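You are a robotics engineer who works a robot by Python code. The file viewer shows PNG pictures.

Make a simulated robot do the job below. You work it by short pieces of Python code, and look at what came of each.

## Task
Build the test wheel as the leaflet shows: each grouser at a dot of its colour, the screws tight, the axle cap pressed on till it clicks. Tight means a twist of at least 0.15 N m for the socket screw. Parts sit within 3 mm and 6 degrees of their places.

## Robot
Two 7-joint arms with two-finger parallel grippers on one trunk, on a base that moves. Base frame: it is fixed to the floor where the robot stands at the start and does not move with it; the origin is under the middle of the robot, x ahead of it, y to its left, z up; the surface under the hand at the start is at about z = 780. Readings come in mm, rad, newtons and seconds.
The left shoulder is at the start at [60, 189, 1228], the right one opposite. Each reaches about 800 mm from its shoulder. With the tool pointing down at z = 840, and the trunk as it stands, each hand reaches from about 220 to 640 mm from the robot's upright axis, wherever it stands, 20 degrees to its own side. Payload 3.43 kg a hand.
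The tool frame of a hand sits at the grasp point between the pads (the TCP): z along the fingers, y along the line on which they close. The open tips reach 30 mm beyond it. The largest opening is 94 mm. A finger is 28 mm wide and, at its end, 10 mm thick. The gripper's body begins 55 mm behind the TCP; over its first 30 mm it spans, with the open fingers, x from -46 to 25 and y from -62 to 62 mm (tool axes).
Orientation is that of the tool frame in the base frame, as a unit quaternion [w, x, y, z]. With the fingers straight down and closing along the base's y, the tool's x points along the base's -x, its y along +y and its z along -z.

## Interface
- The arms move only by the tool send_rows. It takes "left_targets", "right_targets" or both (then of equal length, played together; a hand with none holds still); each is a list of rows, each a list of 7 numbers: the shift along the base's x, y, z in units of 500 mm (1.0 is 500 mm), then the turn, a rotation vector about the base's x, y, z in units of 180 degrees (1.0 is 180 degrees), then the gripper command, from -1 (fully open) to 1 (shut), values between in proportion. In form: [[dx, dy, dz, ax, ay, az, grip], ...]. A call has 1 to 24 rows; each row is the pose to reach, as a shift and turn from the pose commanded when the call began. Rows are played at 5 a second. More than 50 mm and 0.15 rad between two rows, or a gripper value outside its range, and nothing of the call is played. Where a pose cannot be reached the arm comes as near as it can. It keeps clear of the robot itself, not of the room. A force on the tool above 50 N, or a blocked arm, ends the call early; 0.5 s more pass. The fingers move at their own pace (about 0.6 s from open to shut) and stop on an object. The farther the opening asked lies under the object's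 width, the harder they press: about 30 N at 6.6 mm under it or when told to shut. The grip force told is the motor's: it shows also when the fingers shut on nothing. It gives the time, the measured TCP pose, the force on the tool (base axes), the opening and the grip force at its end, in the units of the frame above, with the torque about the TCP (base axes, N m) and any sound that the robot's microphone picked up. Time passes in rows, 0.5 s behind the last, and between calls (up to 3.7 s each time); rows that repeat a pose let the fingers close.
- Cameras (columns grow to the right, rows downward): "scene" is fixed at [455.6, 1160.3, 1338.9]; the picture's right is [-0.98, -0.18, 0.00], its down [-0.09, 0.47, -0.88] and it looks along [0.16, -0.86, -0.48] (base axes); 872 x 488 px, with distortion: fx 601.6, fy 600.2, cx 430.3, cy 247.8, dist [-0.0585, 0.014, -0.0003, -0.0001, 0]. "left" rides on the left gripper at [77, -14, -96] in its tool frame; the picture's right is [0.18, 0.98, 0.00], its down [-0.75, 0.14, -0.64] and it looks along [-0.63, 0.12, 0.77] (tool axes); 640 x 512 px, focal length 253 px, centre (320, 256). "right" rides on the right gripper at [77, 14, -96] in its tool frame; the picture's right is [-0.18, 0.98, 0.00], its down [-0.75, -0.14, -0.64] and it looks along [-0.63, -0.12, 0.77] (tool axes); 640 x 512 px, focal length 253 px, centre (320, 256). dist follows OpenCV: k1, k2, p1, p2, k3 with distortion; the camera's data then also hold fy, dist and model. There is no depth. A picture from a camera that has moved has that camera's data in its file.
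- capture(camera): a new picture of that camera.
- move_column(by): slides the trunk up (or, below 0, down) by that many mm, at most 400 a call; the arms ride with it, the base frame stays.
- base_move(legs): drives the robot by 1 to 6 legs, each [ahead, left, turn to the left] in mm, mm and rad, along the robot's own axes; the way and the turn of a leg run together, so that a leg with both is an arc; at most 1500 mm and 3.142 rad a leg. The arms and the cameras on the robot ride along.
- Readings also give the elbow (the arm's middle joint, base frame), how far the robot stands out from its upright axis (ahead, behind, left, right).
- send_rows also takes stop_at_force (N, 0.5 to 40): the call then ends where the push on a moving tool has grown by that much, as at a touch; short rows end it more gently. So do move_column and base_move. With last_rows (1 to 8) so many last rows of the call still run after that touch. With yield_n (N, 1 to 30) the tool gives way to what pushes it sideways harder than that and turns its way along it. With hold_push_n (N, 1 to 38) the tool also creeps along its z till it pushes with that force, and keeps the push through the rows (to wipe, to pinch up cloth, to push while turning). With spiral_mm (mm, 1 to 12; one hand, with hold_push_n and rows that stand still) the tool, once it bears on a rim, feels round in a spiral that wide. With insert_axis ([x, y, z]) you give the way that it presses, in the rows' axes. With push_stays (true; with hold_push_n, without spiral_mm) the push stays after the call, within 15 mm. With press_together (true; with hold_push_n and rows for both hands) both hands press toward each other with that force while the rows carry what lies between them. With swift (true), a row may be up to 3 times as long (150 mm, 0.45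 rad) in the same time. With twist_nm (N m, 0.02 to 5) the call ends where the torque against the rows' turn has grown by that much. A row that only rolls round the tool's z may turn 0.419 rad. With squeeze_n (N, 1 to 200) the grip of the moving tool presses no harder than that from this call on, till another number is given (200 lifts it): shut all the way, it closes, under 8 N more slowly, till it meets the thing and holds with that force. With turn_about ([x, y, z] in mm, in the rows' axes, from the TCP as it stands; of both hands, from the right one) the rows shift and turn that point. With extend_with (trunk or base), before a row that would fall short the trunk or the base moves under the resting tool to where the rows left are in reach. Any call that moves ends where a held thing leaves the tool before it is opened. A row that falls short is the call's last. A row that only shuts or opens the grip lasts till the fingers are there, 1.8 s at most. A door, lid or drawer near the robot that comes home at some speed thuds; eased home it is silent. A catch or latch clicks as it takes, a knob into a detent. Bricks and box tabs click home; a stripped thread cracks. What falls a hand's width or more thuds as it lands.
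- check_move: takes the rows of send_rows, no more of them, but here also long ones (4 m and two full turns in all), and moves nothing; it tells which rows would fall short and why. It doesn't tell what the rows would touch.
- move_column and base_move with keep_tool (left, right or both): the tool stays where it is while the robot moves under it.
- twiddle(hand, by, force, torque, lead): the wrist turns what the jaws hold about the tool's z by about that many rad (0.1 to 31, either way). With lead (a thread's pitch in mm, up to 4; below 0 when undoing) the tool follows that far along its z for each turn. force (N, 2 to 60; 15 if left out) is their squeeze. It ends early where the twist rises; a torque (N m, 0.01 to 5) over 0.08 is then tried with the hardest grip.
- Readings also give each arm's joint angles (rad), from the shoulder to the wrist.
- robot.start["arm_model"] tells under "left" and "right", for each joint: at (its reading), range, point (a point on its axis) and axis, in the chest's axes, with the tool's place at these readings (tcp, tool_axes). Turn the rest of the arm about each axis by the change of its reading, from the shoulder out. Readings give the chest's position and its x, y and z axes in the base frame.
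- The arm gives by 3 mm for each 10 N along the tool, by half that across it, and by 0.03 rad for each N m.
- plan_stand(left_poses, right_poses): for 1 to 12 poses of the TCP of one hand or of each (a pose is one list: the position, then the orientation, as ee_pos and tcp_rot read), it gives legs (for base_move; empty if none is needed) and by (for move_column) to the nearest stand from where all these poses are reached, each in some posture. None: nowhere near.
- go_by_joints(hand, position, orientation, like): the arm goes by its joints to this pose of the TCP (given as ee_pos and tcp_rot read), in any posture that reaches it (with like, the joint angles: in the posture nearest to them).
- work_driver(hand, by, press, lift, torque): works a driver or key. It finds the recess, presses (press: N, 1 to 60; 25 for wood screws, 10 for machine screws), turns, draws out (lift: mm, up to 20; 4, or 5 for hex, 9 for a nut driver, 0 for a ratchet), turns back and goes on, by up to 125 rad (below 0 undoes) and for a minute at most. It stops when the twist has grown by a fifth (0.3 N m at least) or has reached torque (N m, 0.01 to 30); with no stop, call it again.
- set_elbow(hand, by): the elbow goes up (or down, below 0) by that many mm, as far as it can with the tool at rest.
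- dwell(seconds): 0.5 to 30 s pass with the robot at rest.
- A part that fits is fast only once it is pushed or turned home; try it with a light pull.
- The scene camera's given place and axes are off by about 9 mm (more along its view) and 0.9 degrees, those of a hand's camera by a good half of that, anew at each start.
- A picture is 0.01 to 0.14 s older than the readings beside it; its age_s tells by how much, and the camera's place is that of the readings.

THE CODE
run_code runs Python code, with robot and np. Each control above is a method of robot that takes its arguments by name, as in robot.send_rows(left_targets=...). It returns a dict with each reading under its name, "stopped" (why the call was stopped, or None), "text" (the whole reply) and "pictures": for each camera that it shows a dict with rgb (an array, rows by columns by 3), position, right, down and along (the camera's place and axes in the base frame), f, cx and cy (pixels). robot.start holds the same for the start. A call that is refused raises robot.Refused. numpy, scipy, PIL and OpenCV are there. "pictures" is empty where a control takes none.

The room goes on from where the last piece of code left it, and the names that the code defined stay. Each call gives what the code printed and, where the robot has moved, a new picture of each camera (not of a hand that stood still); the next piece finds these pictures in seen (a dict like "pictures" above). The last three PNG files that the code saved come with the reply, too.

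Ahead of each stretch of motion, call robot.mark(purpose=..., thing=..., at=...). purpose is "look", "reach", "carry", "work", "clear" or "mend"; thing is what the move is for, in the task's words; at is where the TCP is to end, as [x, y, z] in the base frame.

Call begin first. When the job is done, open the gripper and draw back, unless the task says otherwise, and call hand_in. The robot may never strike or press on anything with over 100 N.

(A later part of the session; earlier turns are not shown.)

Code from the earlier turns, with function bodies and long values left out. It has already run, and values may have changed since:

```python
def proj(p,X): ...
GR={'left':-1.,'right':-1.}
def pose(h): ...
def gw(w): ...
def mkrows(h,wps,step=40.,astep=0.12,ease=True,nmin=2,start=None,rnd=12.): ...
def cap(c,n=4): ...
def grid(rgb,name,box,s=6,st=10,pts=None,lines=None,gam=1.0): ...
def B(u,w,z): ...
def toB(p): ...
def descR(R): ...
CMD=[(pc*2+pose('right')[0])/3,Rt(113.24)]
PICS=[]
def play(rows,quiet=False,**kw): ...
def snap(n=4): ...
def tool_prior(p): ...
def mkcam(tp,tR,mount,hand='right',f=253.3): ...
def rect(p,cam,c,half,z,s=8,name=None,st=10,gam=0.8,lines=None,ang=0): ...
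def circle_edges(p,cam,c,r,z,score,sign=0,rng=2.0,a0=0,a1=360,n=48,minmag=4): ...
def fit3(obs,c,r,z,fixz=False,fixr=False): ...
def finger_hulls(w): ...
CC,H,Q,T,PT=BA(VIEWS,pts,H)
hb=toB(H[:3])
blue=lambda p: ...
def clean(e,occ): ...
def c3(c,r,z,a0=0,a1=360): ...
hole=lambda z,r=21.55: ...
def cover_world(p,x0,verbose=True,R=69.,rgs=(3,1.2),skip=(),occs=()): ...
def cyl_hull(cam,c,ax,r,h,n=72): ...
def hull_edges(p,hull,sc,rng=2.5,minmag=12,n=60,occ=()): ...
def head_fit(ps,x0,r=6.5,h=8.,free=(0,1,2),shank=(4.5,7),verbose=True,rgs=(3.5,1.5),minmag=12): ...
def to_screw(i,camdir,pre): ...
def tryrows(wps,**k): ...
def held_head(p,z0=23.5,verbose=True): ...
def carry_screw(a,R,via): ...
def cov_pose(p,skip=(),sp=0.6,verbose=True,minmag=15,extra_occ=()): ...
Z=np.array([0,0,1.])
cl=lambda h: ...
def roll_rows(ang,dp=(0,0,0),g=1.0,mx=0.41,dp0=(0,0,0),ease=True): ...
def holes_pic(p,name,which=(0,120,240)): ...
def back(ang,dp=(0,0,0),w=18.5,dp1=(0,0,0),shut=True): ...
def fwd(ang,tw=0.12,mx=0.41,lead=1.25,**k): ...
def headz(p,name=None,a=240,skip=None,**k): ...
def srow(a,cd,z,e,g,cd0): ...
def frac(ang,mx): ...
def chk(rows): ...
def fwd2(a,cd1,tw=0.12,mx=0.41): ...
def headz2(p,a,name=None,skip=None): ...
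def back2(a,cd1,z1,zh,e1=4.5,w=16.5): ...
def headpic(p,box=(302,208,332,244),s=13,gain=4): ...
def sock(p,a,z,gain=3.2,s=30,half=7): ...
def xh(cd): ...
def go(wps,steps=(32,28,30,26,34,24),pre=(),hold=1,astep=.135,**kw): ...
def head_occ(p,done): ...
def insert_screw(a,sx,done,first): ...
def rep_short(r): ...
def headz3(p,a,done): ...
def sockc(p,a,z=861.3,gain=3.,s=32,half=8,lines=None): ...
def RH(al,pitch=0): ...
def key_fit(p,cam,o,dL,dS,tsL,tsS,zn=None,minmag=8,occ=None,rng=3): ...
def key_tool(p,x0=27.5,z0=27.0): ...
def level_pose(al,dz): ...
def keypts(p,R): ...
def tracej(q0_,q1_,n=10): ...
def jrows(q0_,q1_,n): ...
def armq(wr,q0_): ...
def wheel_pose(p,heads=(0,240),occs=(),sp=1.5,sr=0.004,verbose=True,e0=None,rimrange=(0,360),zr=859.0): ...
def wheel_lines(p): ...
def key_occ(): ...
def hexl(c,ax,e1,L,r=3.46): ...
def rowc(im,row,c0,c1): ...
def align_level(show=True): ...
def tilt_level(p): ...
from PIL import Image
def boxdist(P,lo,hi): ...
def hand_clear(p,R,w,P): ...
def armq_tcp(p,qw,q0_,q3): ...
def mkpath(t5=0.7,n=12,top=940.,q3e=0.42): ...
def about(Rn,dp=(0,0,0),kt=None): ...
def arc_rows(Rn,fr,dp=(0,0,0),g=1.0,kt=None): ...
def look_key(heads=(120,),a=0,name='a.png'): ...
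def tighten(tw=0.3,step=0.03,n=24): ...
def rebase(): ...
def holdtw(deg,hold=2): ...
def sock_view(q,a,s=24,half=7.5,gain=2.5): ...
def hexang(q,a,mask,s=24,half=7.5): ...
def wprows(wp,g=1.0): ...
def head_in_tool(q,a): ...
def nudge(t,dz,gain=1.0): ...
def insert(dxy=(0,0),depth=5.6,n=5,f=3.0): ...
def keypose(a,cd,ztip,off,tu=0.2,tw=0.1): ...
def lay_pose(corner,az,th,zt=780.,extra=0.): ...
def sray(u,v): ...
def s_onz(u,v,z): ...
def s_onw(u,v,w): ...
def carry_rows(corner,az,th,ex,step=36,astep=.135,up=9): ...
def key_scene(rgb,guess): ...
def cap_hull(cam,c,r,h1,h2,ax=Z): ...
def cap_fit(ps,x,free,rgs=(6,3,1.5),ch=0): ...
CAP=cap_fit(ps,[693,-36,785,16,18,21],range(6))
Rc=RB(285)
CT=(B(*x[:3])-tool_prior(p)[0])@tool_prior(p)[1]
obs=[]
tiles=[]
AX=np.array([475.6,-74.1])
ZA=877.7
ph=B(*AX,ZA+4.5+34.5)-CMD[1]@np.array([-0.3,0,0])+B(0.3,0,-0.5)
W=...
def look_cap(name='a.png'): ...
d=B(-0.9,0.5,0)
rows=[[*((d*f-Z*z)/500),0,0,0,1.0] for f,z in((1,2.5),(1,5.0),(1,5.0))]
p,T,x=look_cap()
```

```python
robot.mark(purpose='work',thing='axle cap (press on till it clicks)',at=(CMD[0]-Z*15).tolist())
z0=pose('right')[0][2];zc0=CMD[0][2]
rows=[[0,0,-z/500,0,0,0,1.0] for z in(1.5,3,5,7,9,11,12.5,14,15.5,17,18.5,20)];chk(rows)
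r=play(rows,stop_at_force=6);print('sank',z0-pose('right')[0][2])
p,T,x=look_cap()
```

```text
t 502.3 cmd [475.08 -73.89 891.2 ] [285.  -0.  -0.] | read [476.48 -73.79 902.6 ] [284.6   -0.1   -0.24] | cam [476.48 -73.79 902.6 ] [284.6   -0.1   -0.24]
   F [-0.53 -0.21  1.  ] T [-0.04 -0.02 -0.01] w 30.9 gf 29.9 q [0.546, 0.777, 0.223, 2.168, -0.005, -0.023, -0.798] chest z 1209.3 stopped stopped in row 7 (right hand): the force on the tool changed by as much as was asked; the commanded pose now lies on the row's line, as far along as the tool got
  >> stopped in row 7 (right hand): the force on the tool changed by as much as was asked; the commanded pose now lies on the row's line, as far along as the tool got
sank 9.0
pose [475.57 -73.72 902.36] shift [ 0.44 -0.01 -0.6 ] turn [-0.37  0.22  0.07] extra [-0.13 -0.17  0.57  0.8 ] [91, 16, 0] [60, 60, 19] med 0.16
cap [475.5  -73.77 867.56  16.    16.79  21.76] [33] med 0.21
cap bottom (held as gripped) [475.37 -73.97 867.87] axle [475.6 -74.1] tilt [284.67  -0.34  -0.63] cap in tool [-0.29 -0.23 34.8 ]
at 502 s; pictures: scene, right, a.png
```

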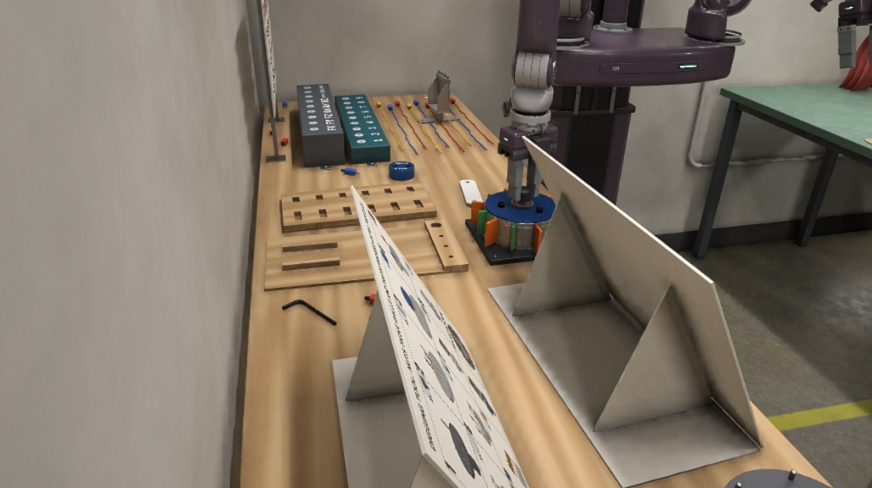

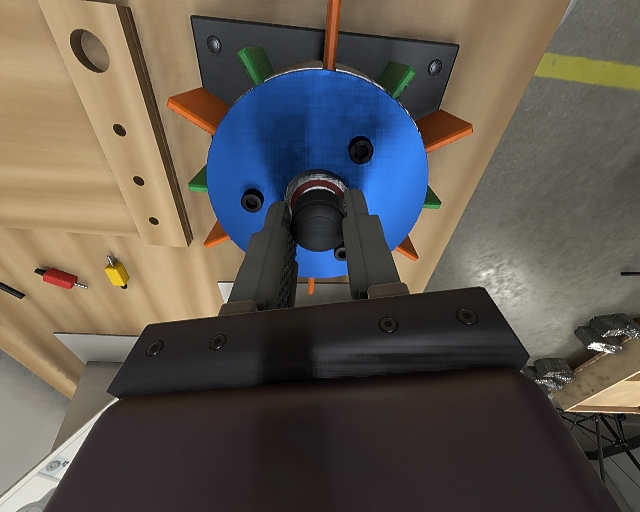

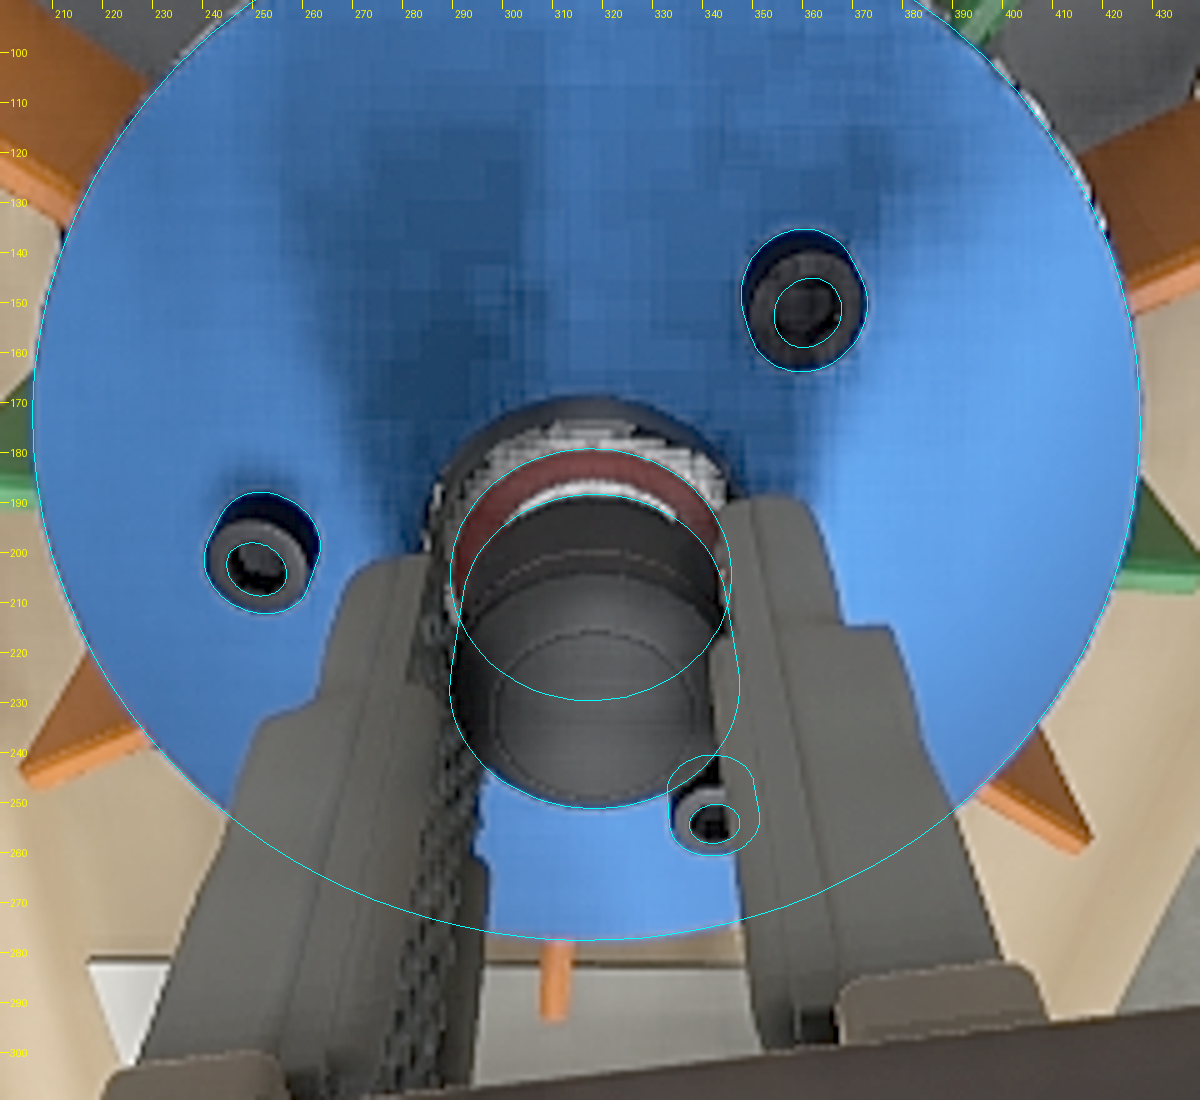

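```python
CMD[0][2]=902.0;z0=pose('right')[0][2]
rows=[[0,0,-z/500,0,0,0,1.0] for z in(1.5,3,4.5,6,7.5,9,10,10)];chk(rows)
r=play(rows,stop_at_force=30);print('sank',z0-pose('right')[0][2]);print([l for l in r['text'].split('\n') if 'sound' in l or 'click' in l or 'heard' in l])
p,T,x=look_cap()
```

```text
t 504.1 cmd [475.08 -73.89 892.  ] [285.  -0.  -0.] | read [474.86 -74.51 900.8 ] [284.6    0.01   0.16] | cam [474.86 -74.51 900.8 ] [284.6    0.01   0.16]
   F [ 0.39 -0.61 20.8 ] T [-0.06 -0.05  0.02] w 30.9 gf 29.9 q [0.548, 0.787, 0.225, 2.159, -0.009, -0.031, -0.798] chest z 1208.4 stopped None
  >> heard: snap
sank 1.8000000000000682
['heard: snap']
pose [475.52 -73.89 900.2 ] shift [0.51 0.16 0.23] turn [-0.47  0.26  0.11] extra [-0.3  -0.52  0.39  0.63] [91, 15, 0] [60, 60, 20] med 0.16
cap [475.59 -74.08 866.52  16.    16.79  21.76] [31] med 0.21
cap bottom (held as gripped) [475.42 -74.01 865.71] axle [475.6 -74.1] tilt [284.73  -0.18  -0.41] cap in tool [-0.01 -0.18 33.68]
at 504 s; pictures: scene, a.png
```

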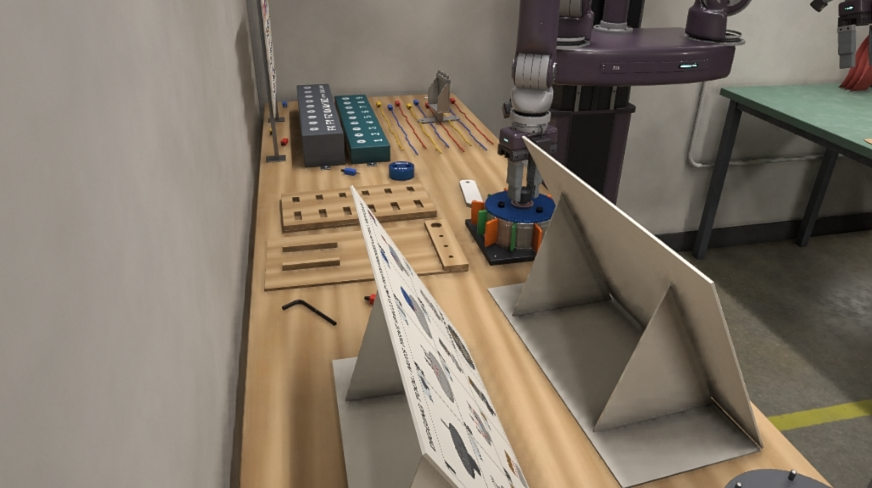

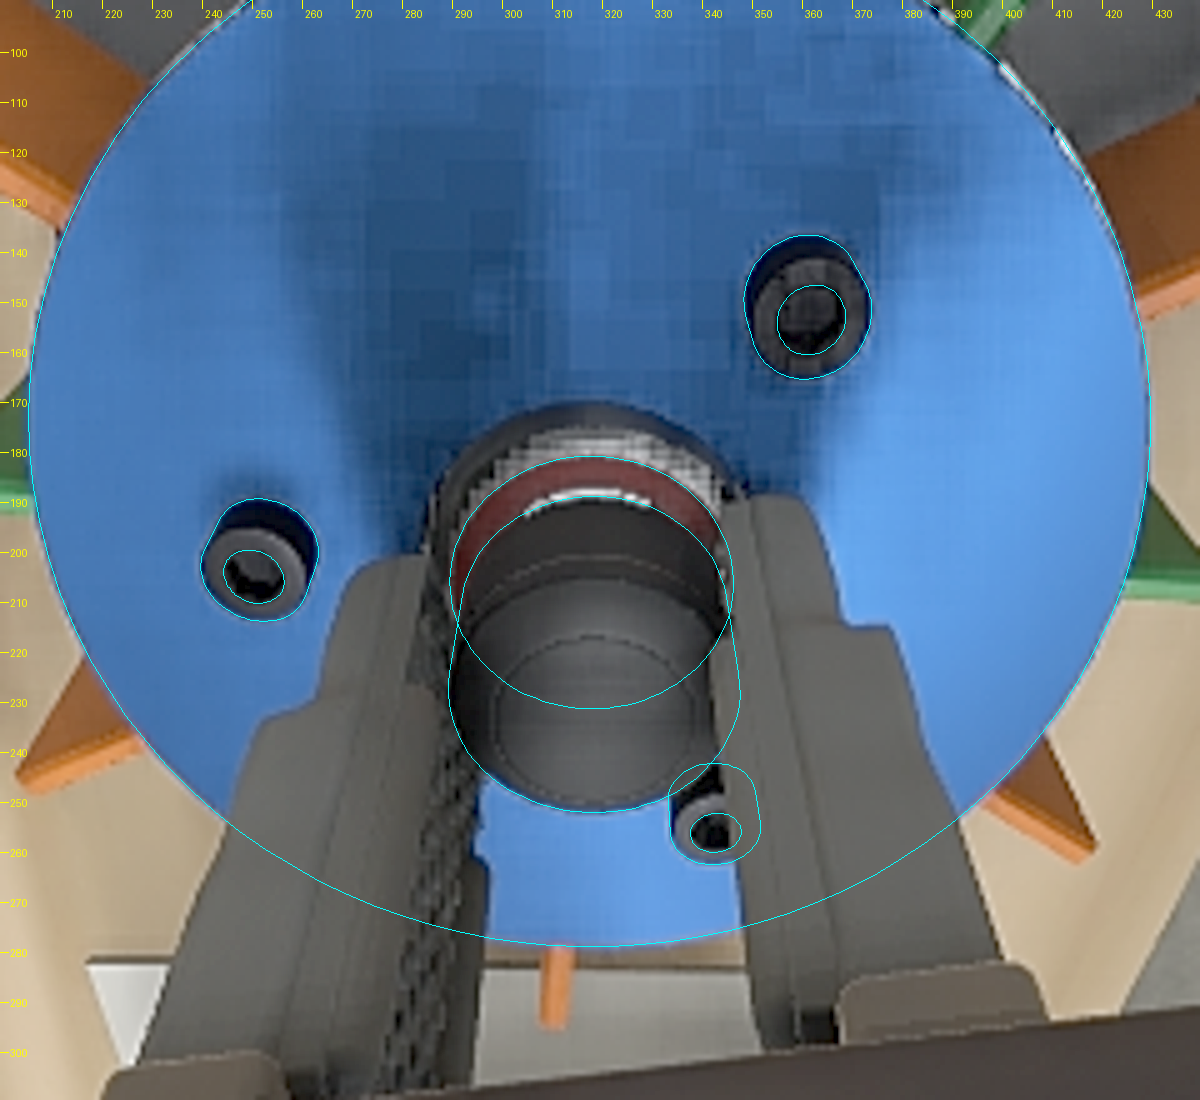

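```python
robot.mark(purpose='work',thing='axle cap (light pull to check)',at=B(475.1,-73.9,902).tolist())
z0=pose('right')[0][2]
rows=[[0,0,z/500,0,0,0,1.0] for z in(4,7.5,9.3,10.3,10.3,10.3,10.3)]
r=play(rows);print('rose',pose('right')[0][2]-z0,'mean F',toB(r['right_mean force']))
p,T,x=look_cap()
```

```text
t 505.6 cmd [475.08 -73.89 902.3 ] [285.  -0.  -0.] | read [476.6 -74.5 901.2] [284.55  -0.09  -0.07] | cam [476.6 -74.5 901.2] [284.55  -0.09  -0.07]
   F [-0.46  0.2  -2.2 ] T [0.03 0.01 0.04] w 30.9 gf 29.7 q [0.552, 0.775, 0.227, 2.168, -0.017, -0.028, -0.789] chest z 1208.9 stopped None
rose 0.40000000000009095 mean F [-0.16  0.33 -2.09]
pose [476.11 -74.56 901.85] shift [ 0.91 -0.13  0.41] turn [-0.19  0.04  0.02] extra [-0.12 -0.3  -0.06  0.75] [90, 15, 0] [60, 59, 19] med 0.16
cap [476.26 -74.8  868.44  16.    16.79  21.76] [29] med 0.24
cap bottom (held as gripped) [476.06 -74.61 867.36] axle [475.6 -74.1] tilt [284.54  -0.1   -0.31] cap in tool [ 0.12 -0.18 33.4 ]
at 506 s; pictures: scene, a.png
```

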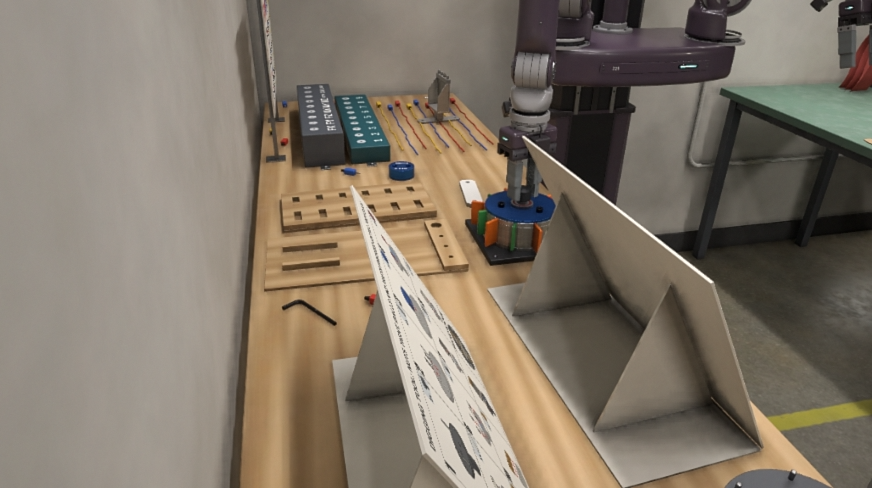

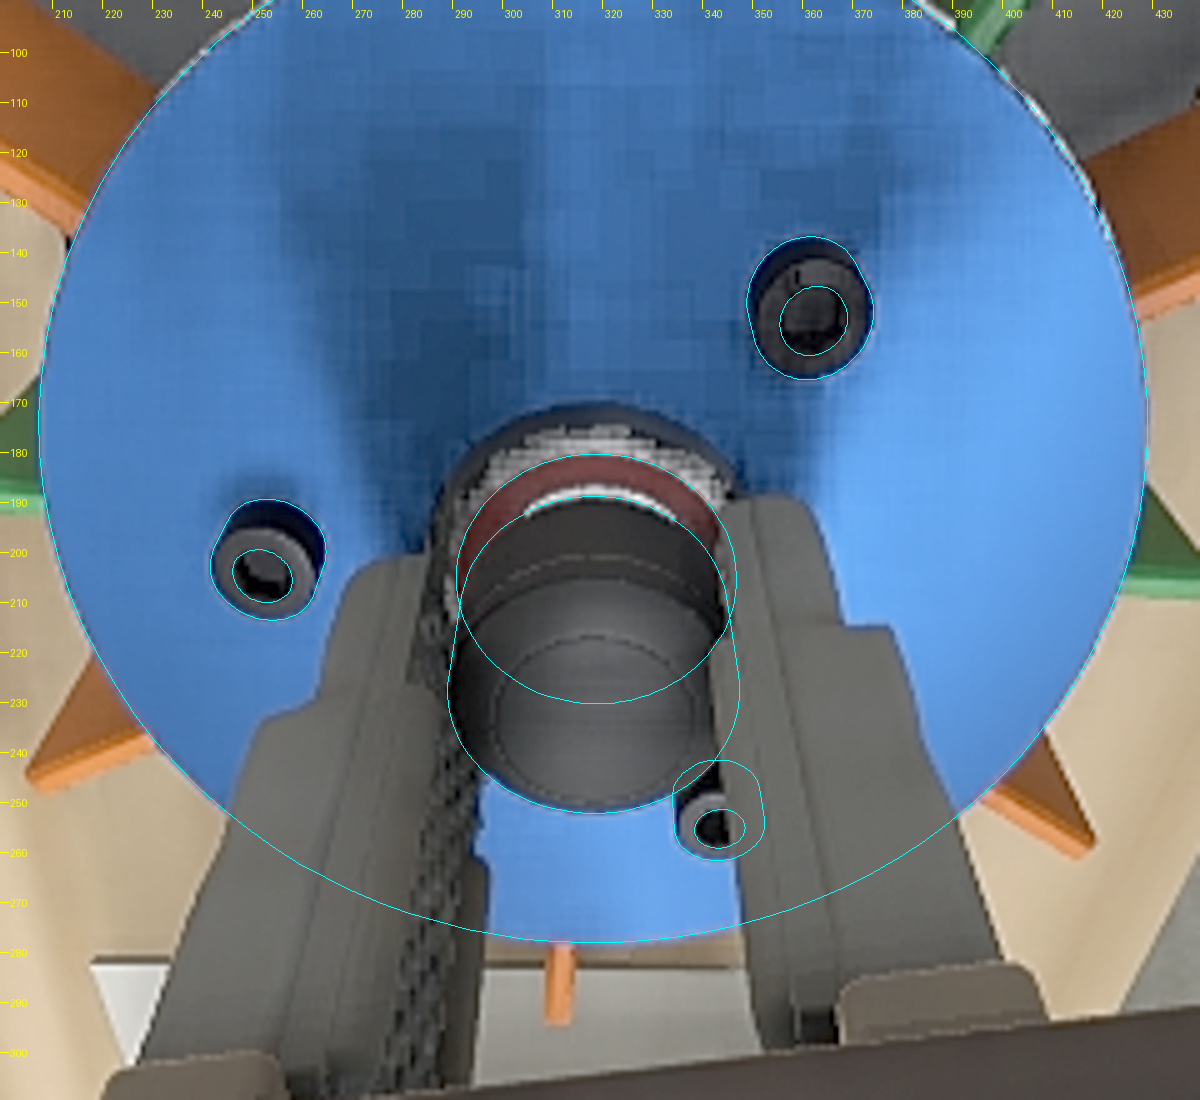

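```python
robot.mark(purpose='work',thing='axle cap (press home)',at=B(475.1,-73.9,900).tolist())
z0=pose('right')[0][2]
rows=[[0,0,-z/500,0,0,0,1.0] for z in(1.5,3.5,6,8.5,10,10,10)]
r=play(rows,stop_at_force=32);print('sank',z0-pose('right')[0][2],'mean F',toB(r['right_mean force']));print([l for l in r['text'].split('\n') if 'heard' in l])
p,T,x=look_cap()
```

```text
t 507.2 cmd [475.08 -73.89 892.3 ] [285.  -0.  -0.] | read [475.97 -74.45 899.9 ] [284.7    0.01   0.16] | cam [475.97 -74.45 899.9 ] [284.7    0.01   0.16]
   F [ 1.1  -0.48 22.1 ] T [-0.03 -0.03  0.02] w 30.9 gf 30.0 q [0.55, 0.784, 0.232, 2.159, -0.005, -0.033, -0.803] chest z 1209.4 stopped None
sank 1.3000000000000682 mean F [ 1.35  0.12 21.71]
[]
pose [475.85 -74.65 900.28] shift [ 0.39 -0.81  0.12] turn [-0.55  0.27  0.04] extra [-0.2  -0.61  0.06  0.77] [91, 15, 0] [60, 60, 21] med 0.18
cap [475.82 -74.86 866.8   16.    16.79  21.76] [29] med 0.20
cap bottom (held as gripped) [475.76 -74.78 865.79] axle [475.6 -74.1] tilt [284.71  -0.16  -0.42] cap in tool [-0.02 -0.07 33.48]
at 507 s; pictures: scene, a.png
```

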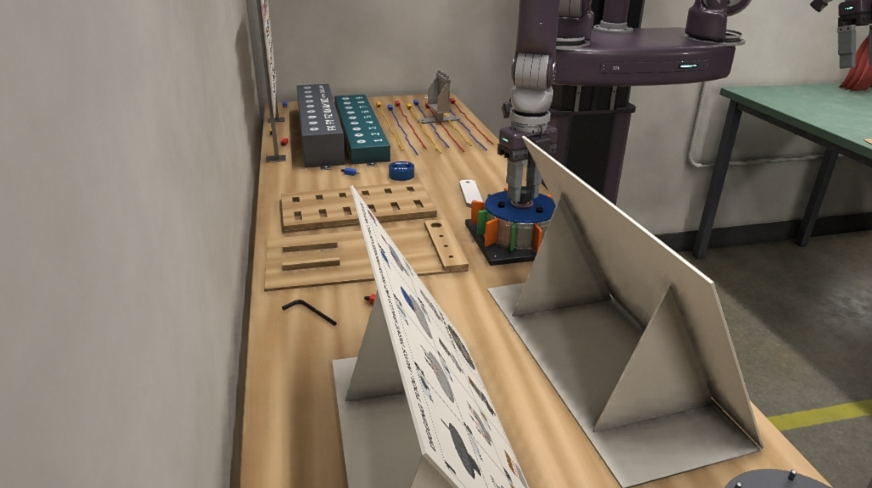

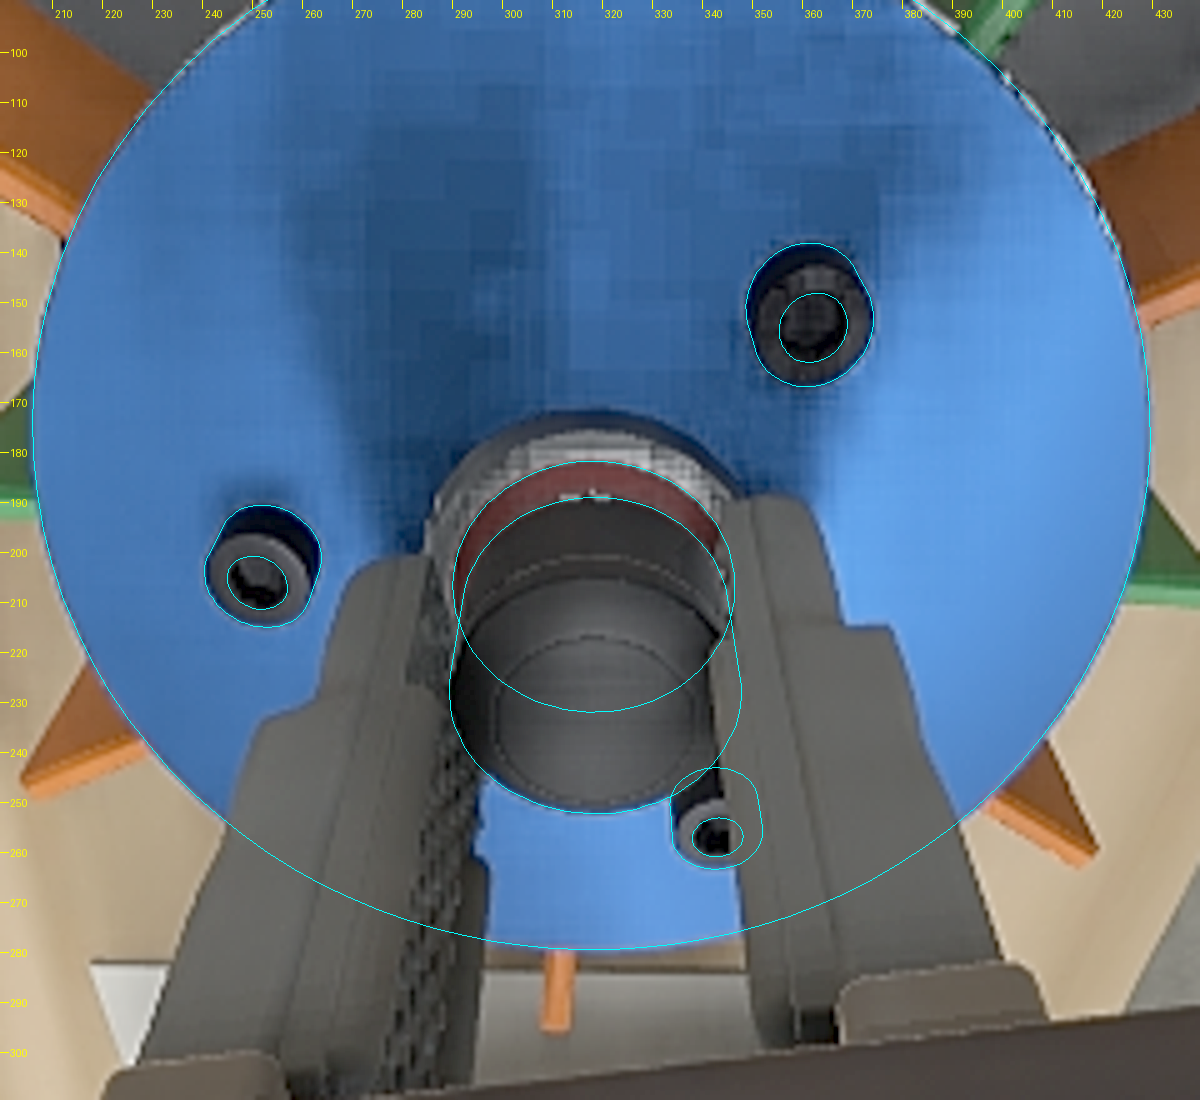

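```python
pe=B(490,-125,1010)
robot.mark(purpose='clear',thing='axle cap',at=pe.tolist())
pre=[[0,0,4/500,0,0,0,1.0],[0,0,6.5/500,0,0,0,1.0],[0,0,7/500,0,0,0,gw(44)],[0,0,7/500,0,0,0,gw(48)],[0,0,7.5/500,0,0,0,gw(50)]]
p0_=CMD[0]+Z*7.5;GR['right']=gw(50)
for st in(32,28,26,36,24):
    r2=mkrows('right',[(p0_+Z*35,Rc,gw(58)),(B(480,-90,975),Rc,gw(80)),(pe,Rc,-1.0)],start=(p0_,Rc),step=st)
    rows=pre+[[r_[0],r_[1],r_[2]+7.5/500,*r_[3:]] for r_ in r2];rows+=[rows[-1]]
    t=robot.check_move(right_targets=rows)['text']
    if t.startswith('every'): break
print(t[:200]);assert t.startswith('every')
r=play(rows)
p=snap(6);s=cap('scene',6)
grid(p['rgb'],'a.png',(200,100,470,330),s=5,st=0,gam=0.7)
grid(s['rgb'],'b.png',(440,160,580,280),s=9,st=0,gam=0.7)
```

```text
every row is in reach
t 510.3 cmd [ 490. -125. 1010.] [285.  -0.  -0.] | read [ 490.65 -126.75 1009.4 ] [284.8   0.    0. ] | cam [ 490.65 -126.75 1009.4 ] [284.8   0.    0. ]
   F [ 0.1  -0.26  0.2 ] T [ 0.02 -0.01  0.03] w 92.0 gf 0.1 q [0.702, 0.389, 0.15, 2.412, 0.002, 0.19, -0.962] chest z 1208.9 stopped None
at 510 s; pictures: scene, right, a.png, b.png
```

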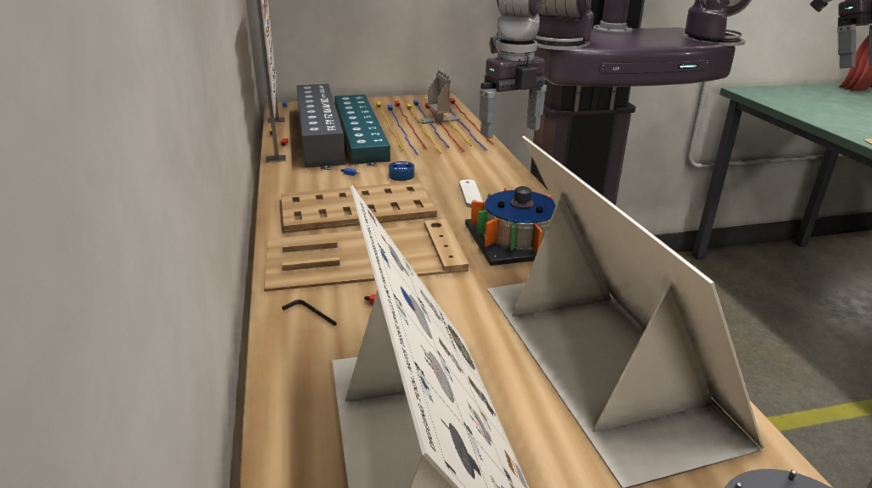

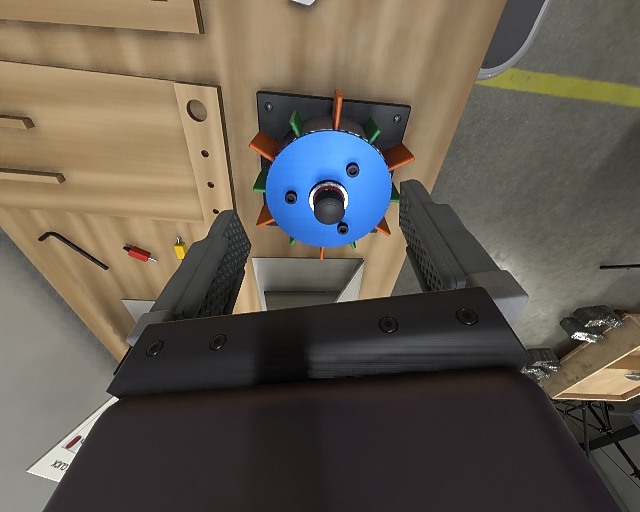

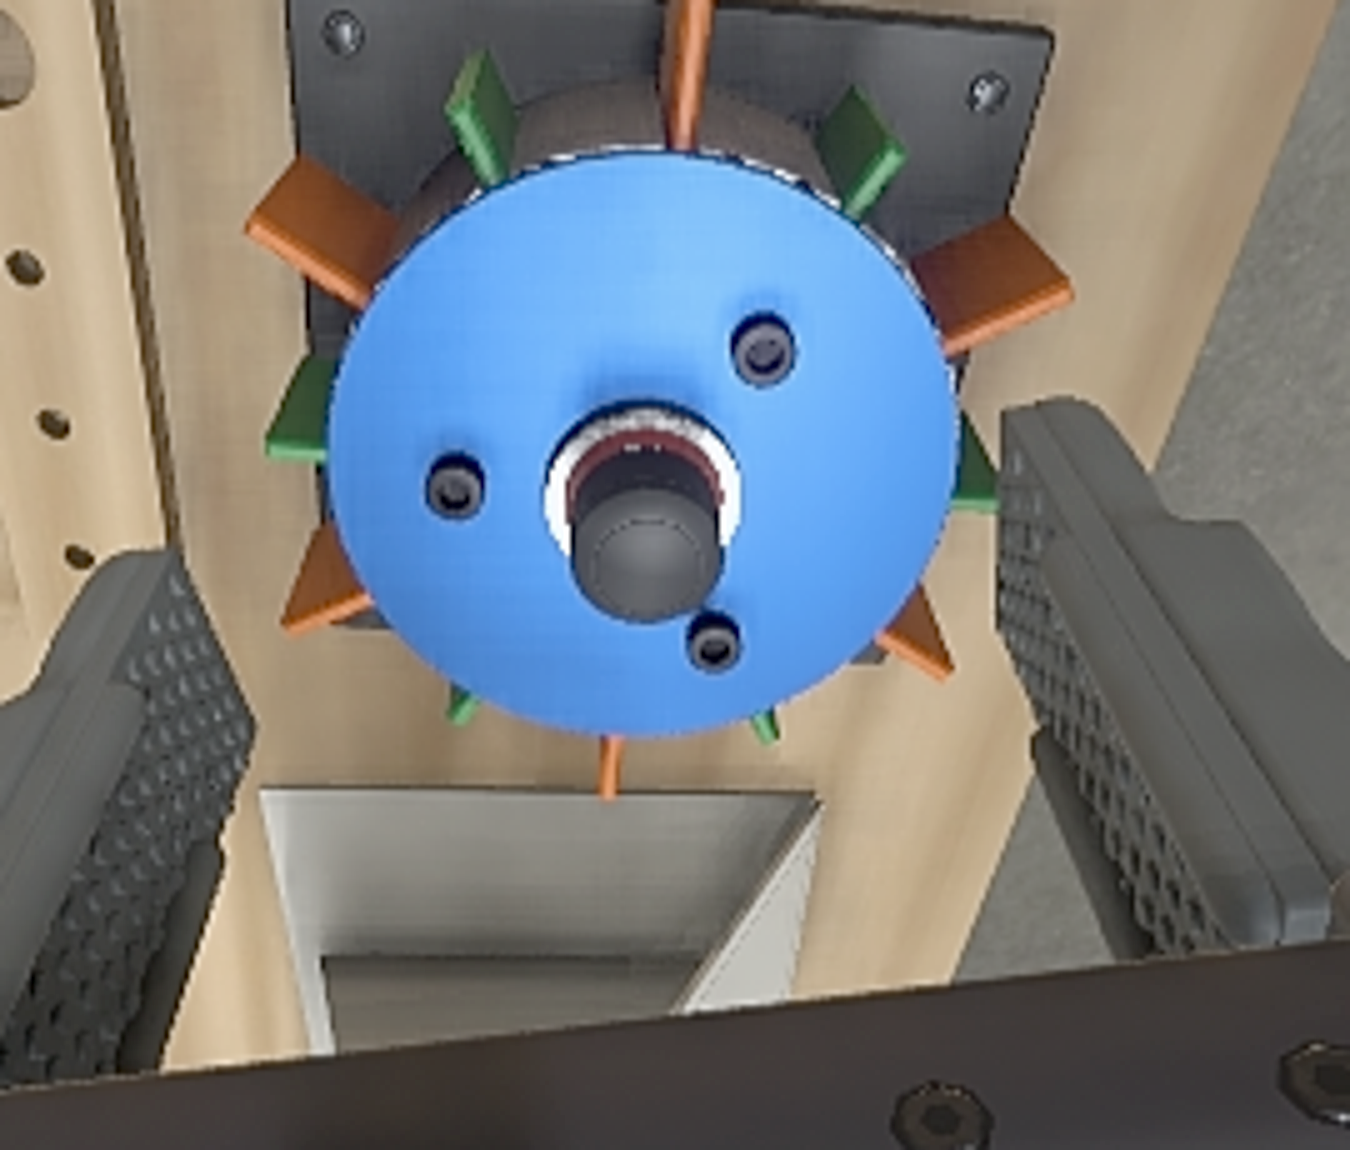

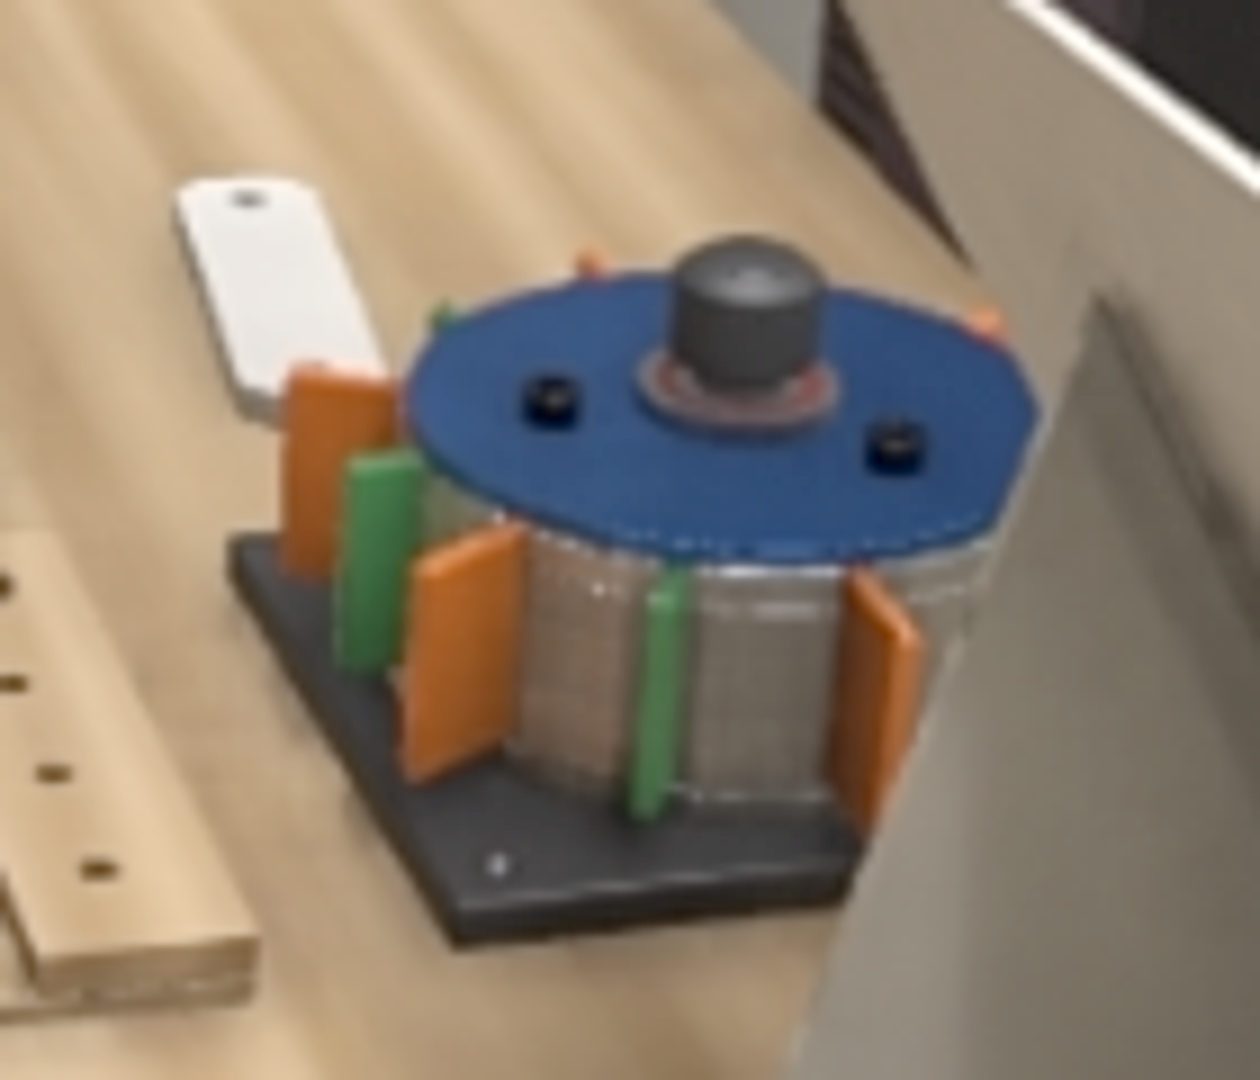

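```python
cam0=mkcam(*tool_prior(p),CC[1])
T=wheel_pose(p,heads=(0,120,240),occs=[cap_hull(cam0,B(*AX,866),17,17,23)])
x=cap_fit([p],np.r_[AX,866.3,CAP[3:]],(0,1),rgs=(3,1.5),ch=2)
x=cap_fit([p],x,(0,1,2),rgs=(2,1.5),ch=2)
a=Q['S']['rgb'];b=s['rgb']
Image.fromarray(np.vstack([a[60:420,230:640],b[60:420,230:640]])).resize((1025,1800),Image.LANCZOS).save('a.png')
q=PICS[30];im1=rect(q,q['cam'],hb[:2],100,849.15,s=4,st=50);im2=rect(p,p['cam'],hb[:2],100,849.15,s=4,st=50)
best=min([qq for qq in PICS[:12] if 'cam' in qq],key=lambda qq:np.linalg.norm(proj(qq['cam'],B(*hb))[0]-[320,130]))
im0=rect(best,best['cam'],hb[:2],100,849.15,s=4,st=50)
Image.fromarray(np.hstack([np.asarray(im0),np.asarray(im2)])).save('b.png')
```

```text
pose [ 489.87 -126.48 1010.28] shift [0.07 0.09 0.96] turn [-0.05 -0.06 -0.05] extra [-0.06 -0.03 -0.03  0.37] [116, 13, 0] [60, 47, 60] med 0.10
cap [475.86 -74.94 866.3   16.    16.79  21.76] [57] med 0.14
cap [475.85 -74.84 866.13  16.    16.79  21.76] [57] med 0.14
at 510 s; pictures: a.png, b.png
```

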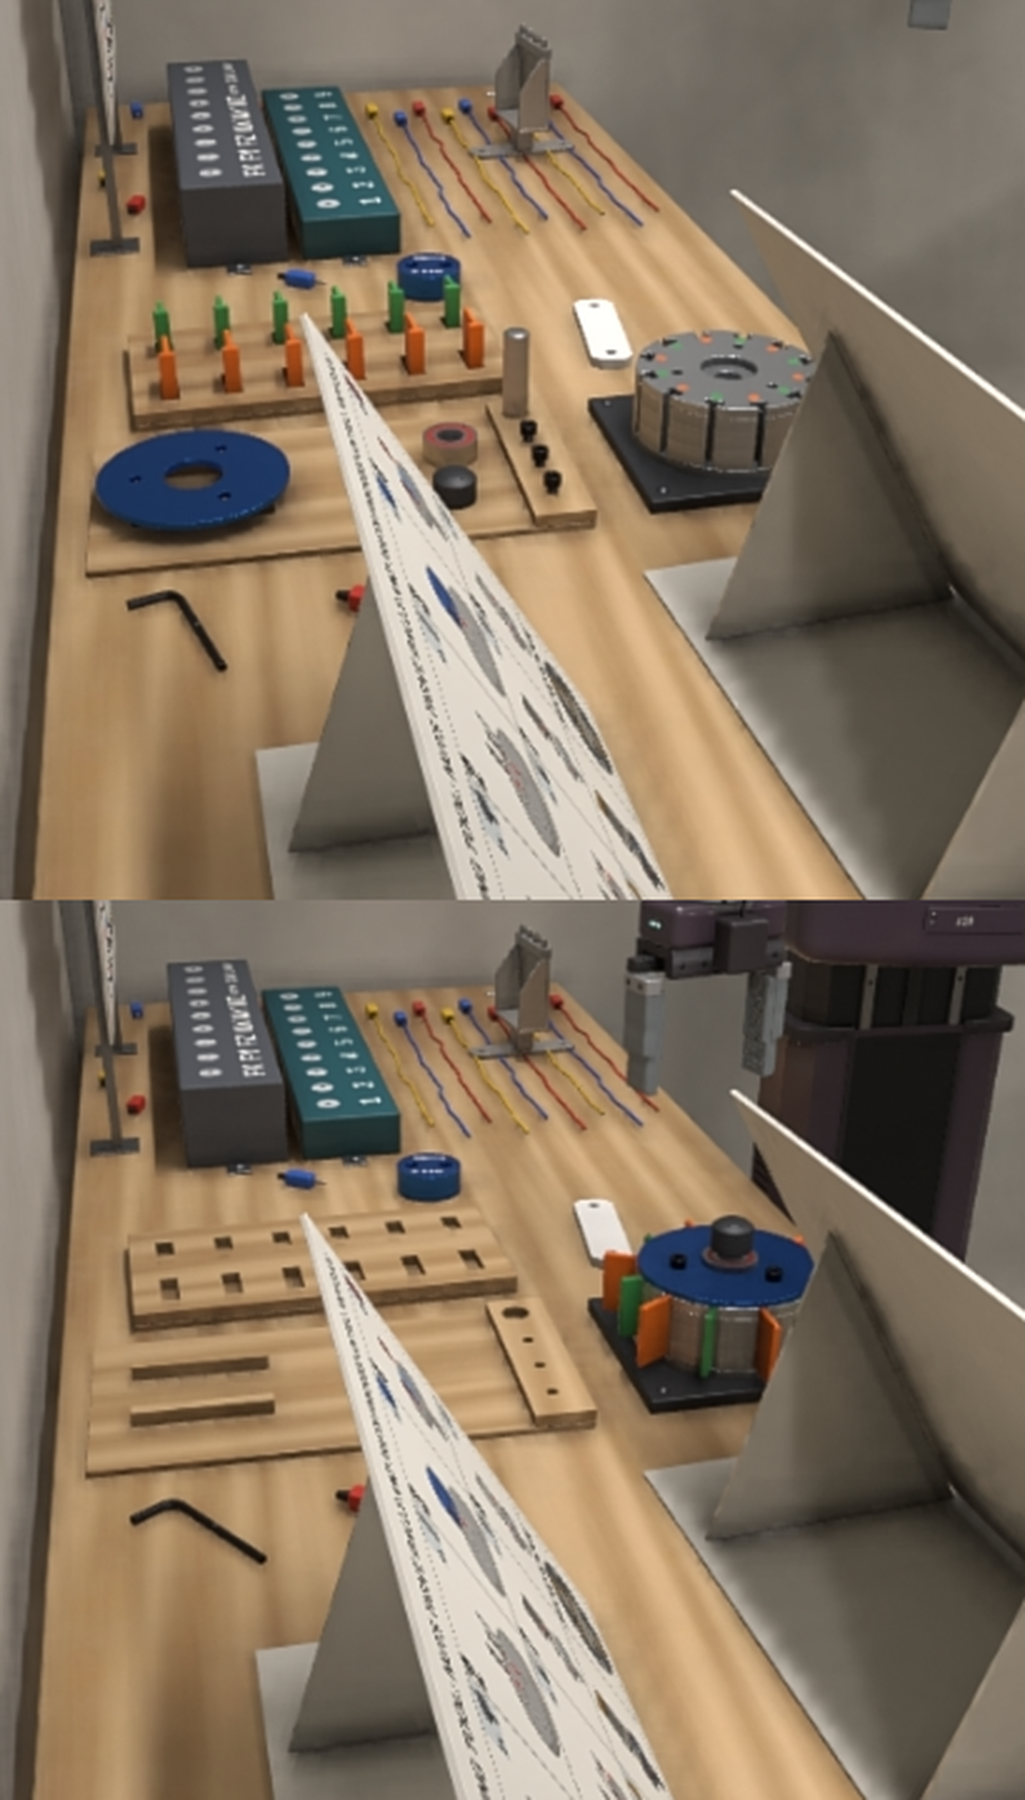

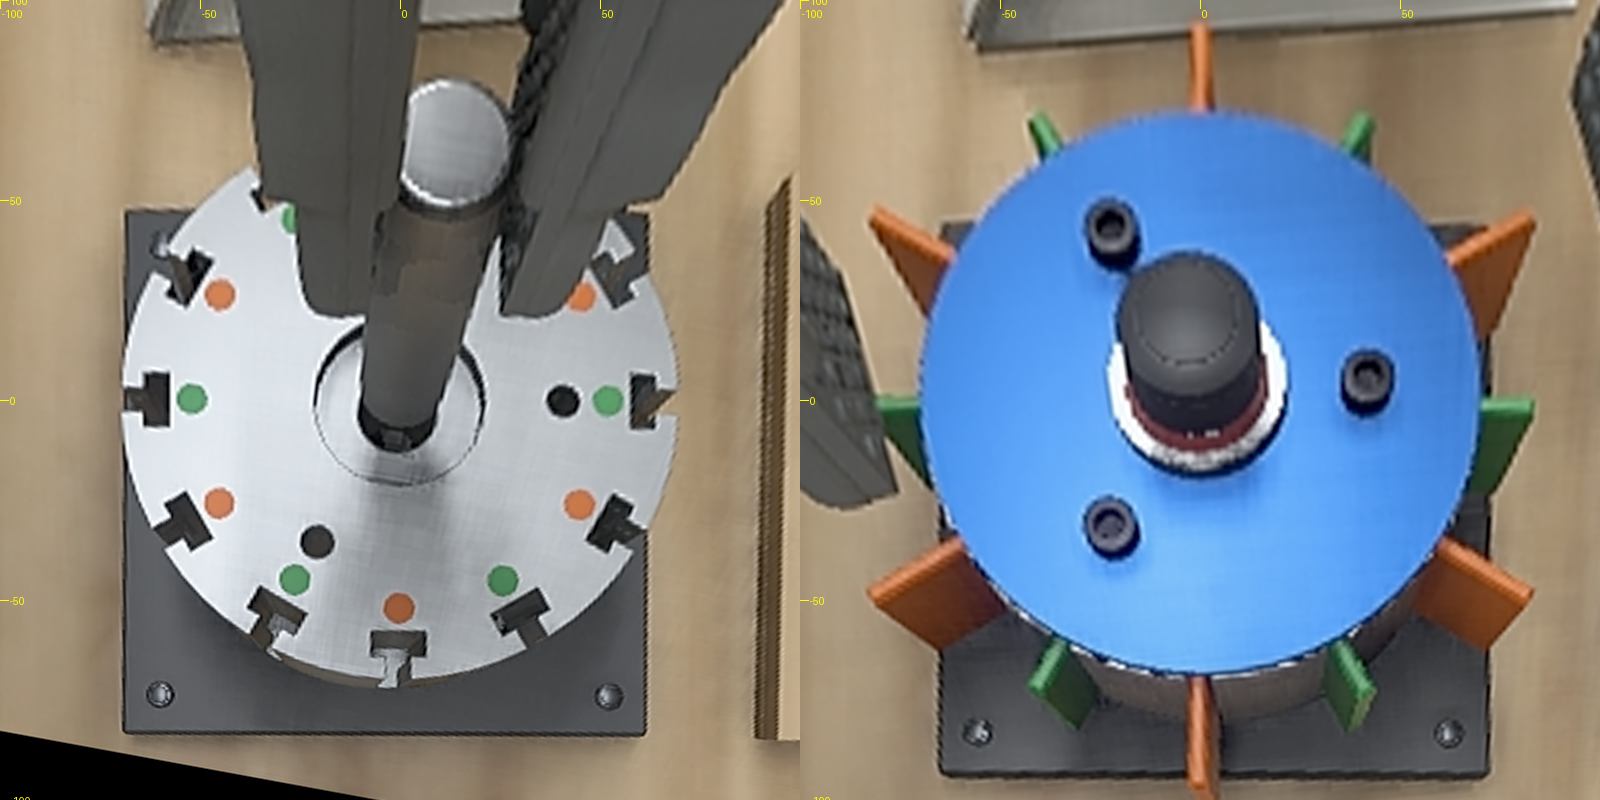

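Request:
hand_in()

```text
Handed in.
```

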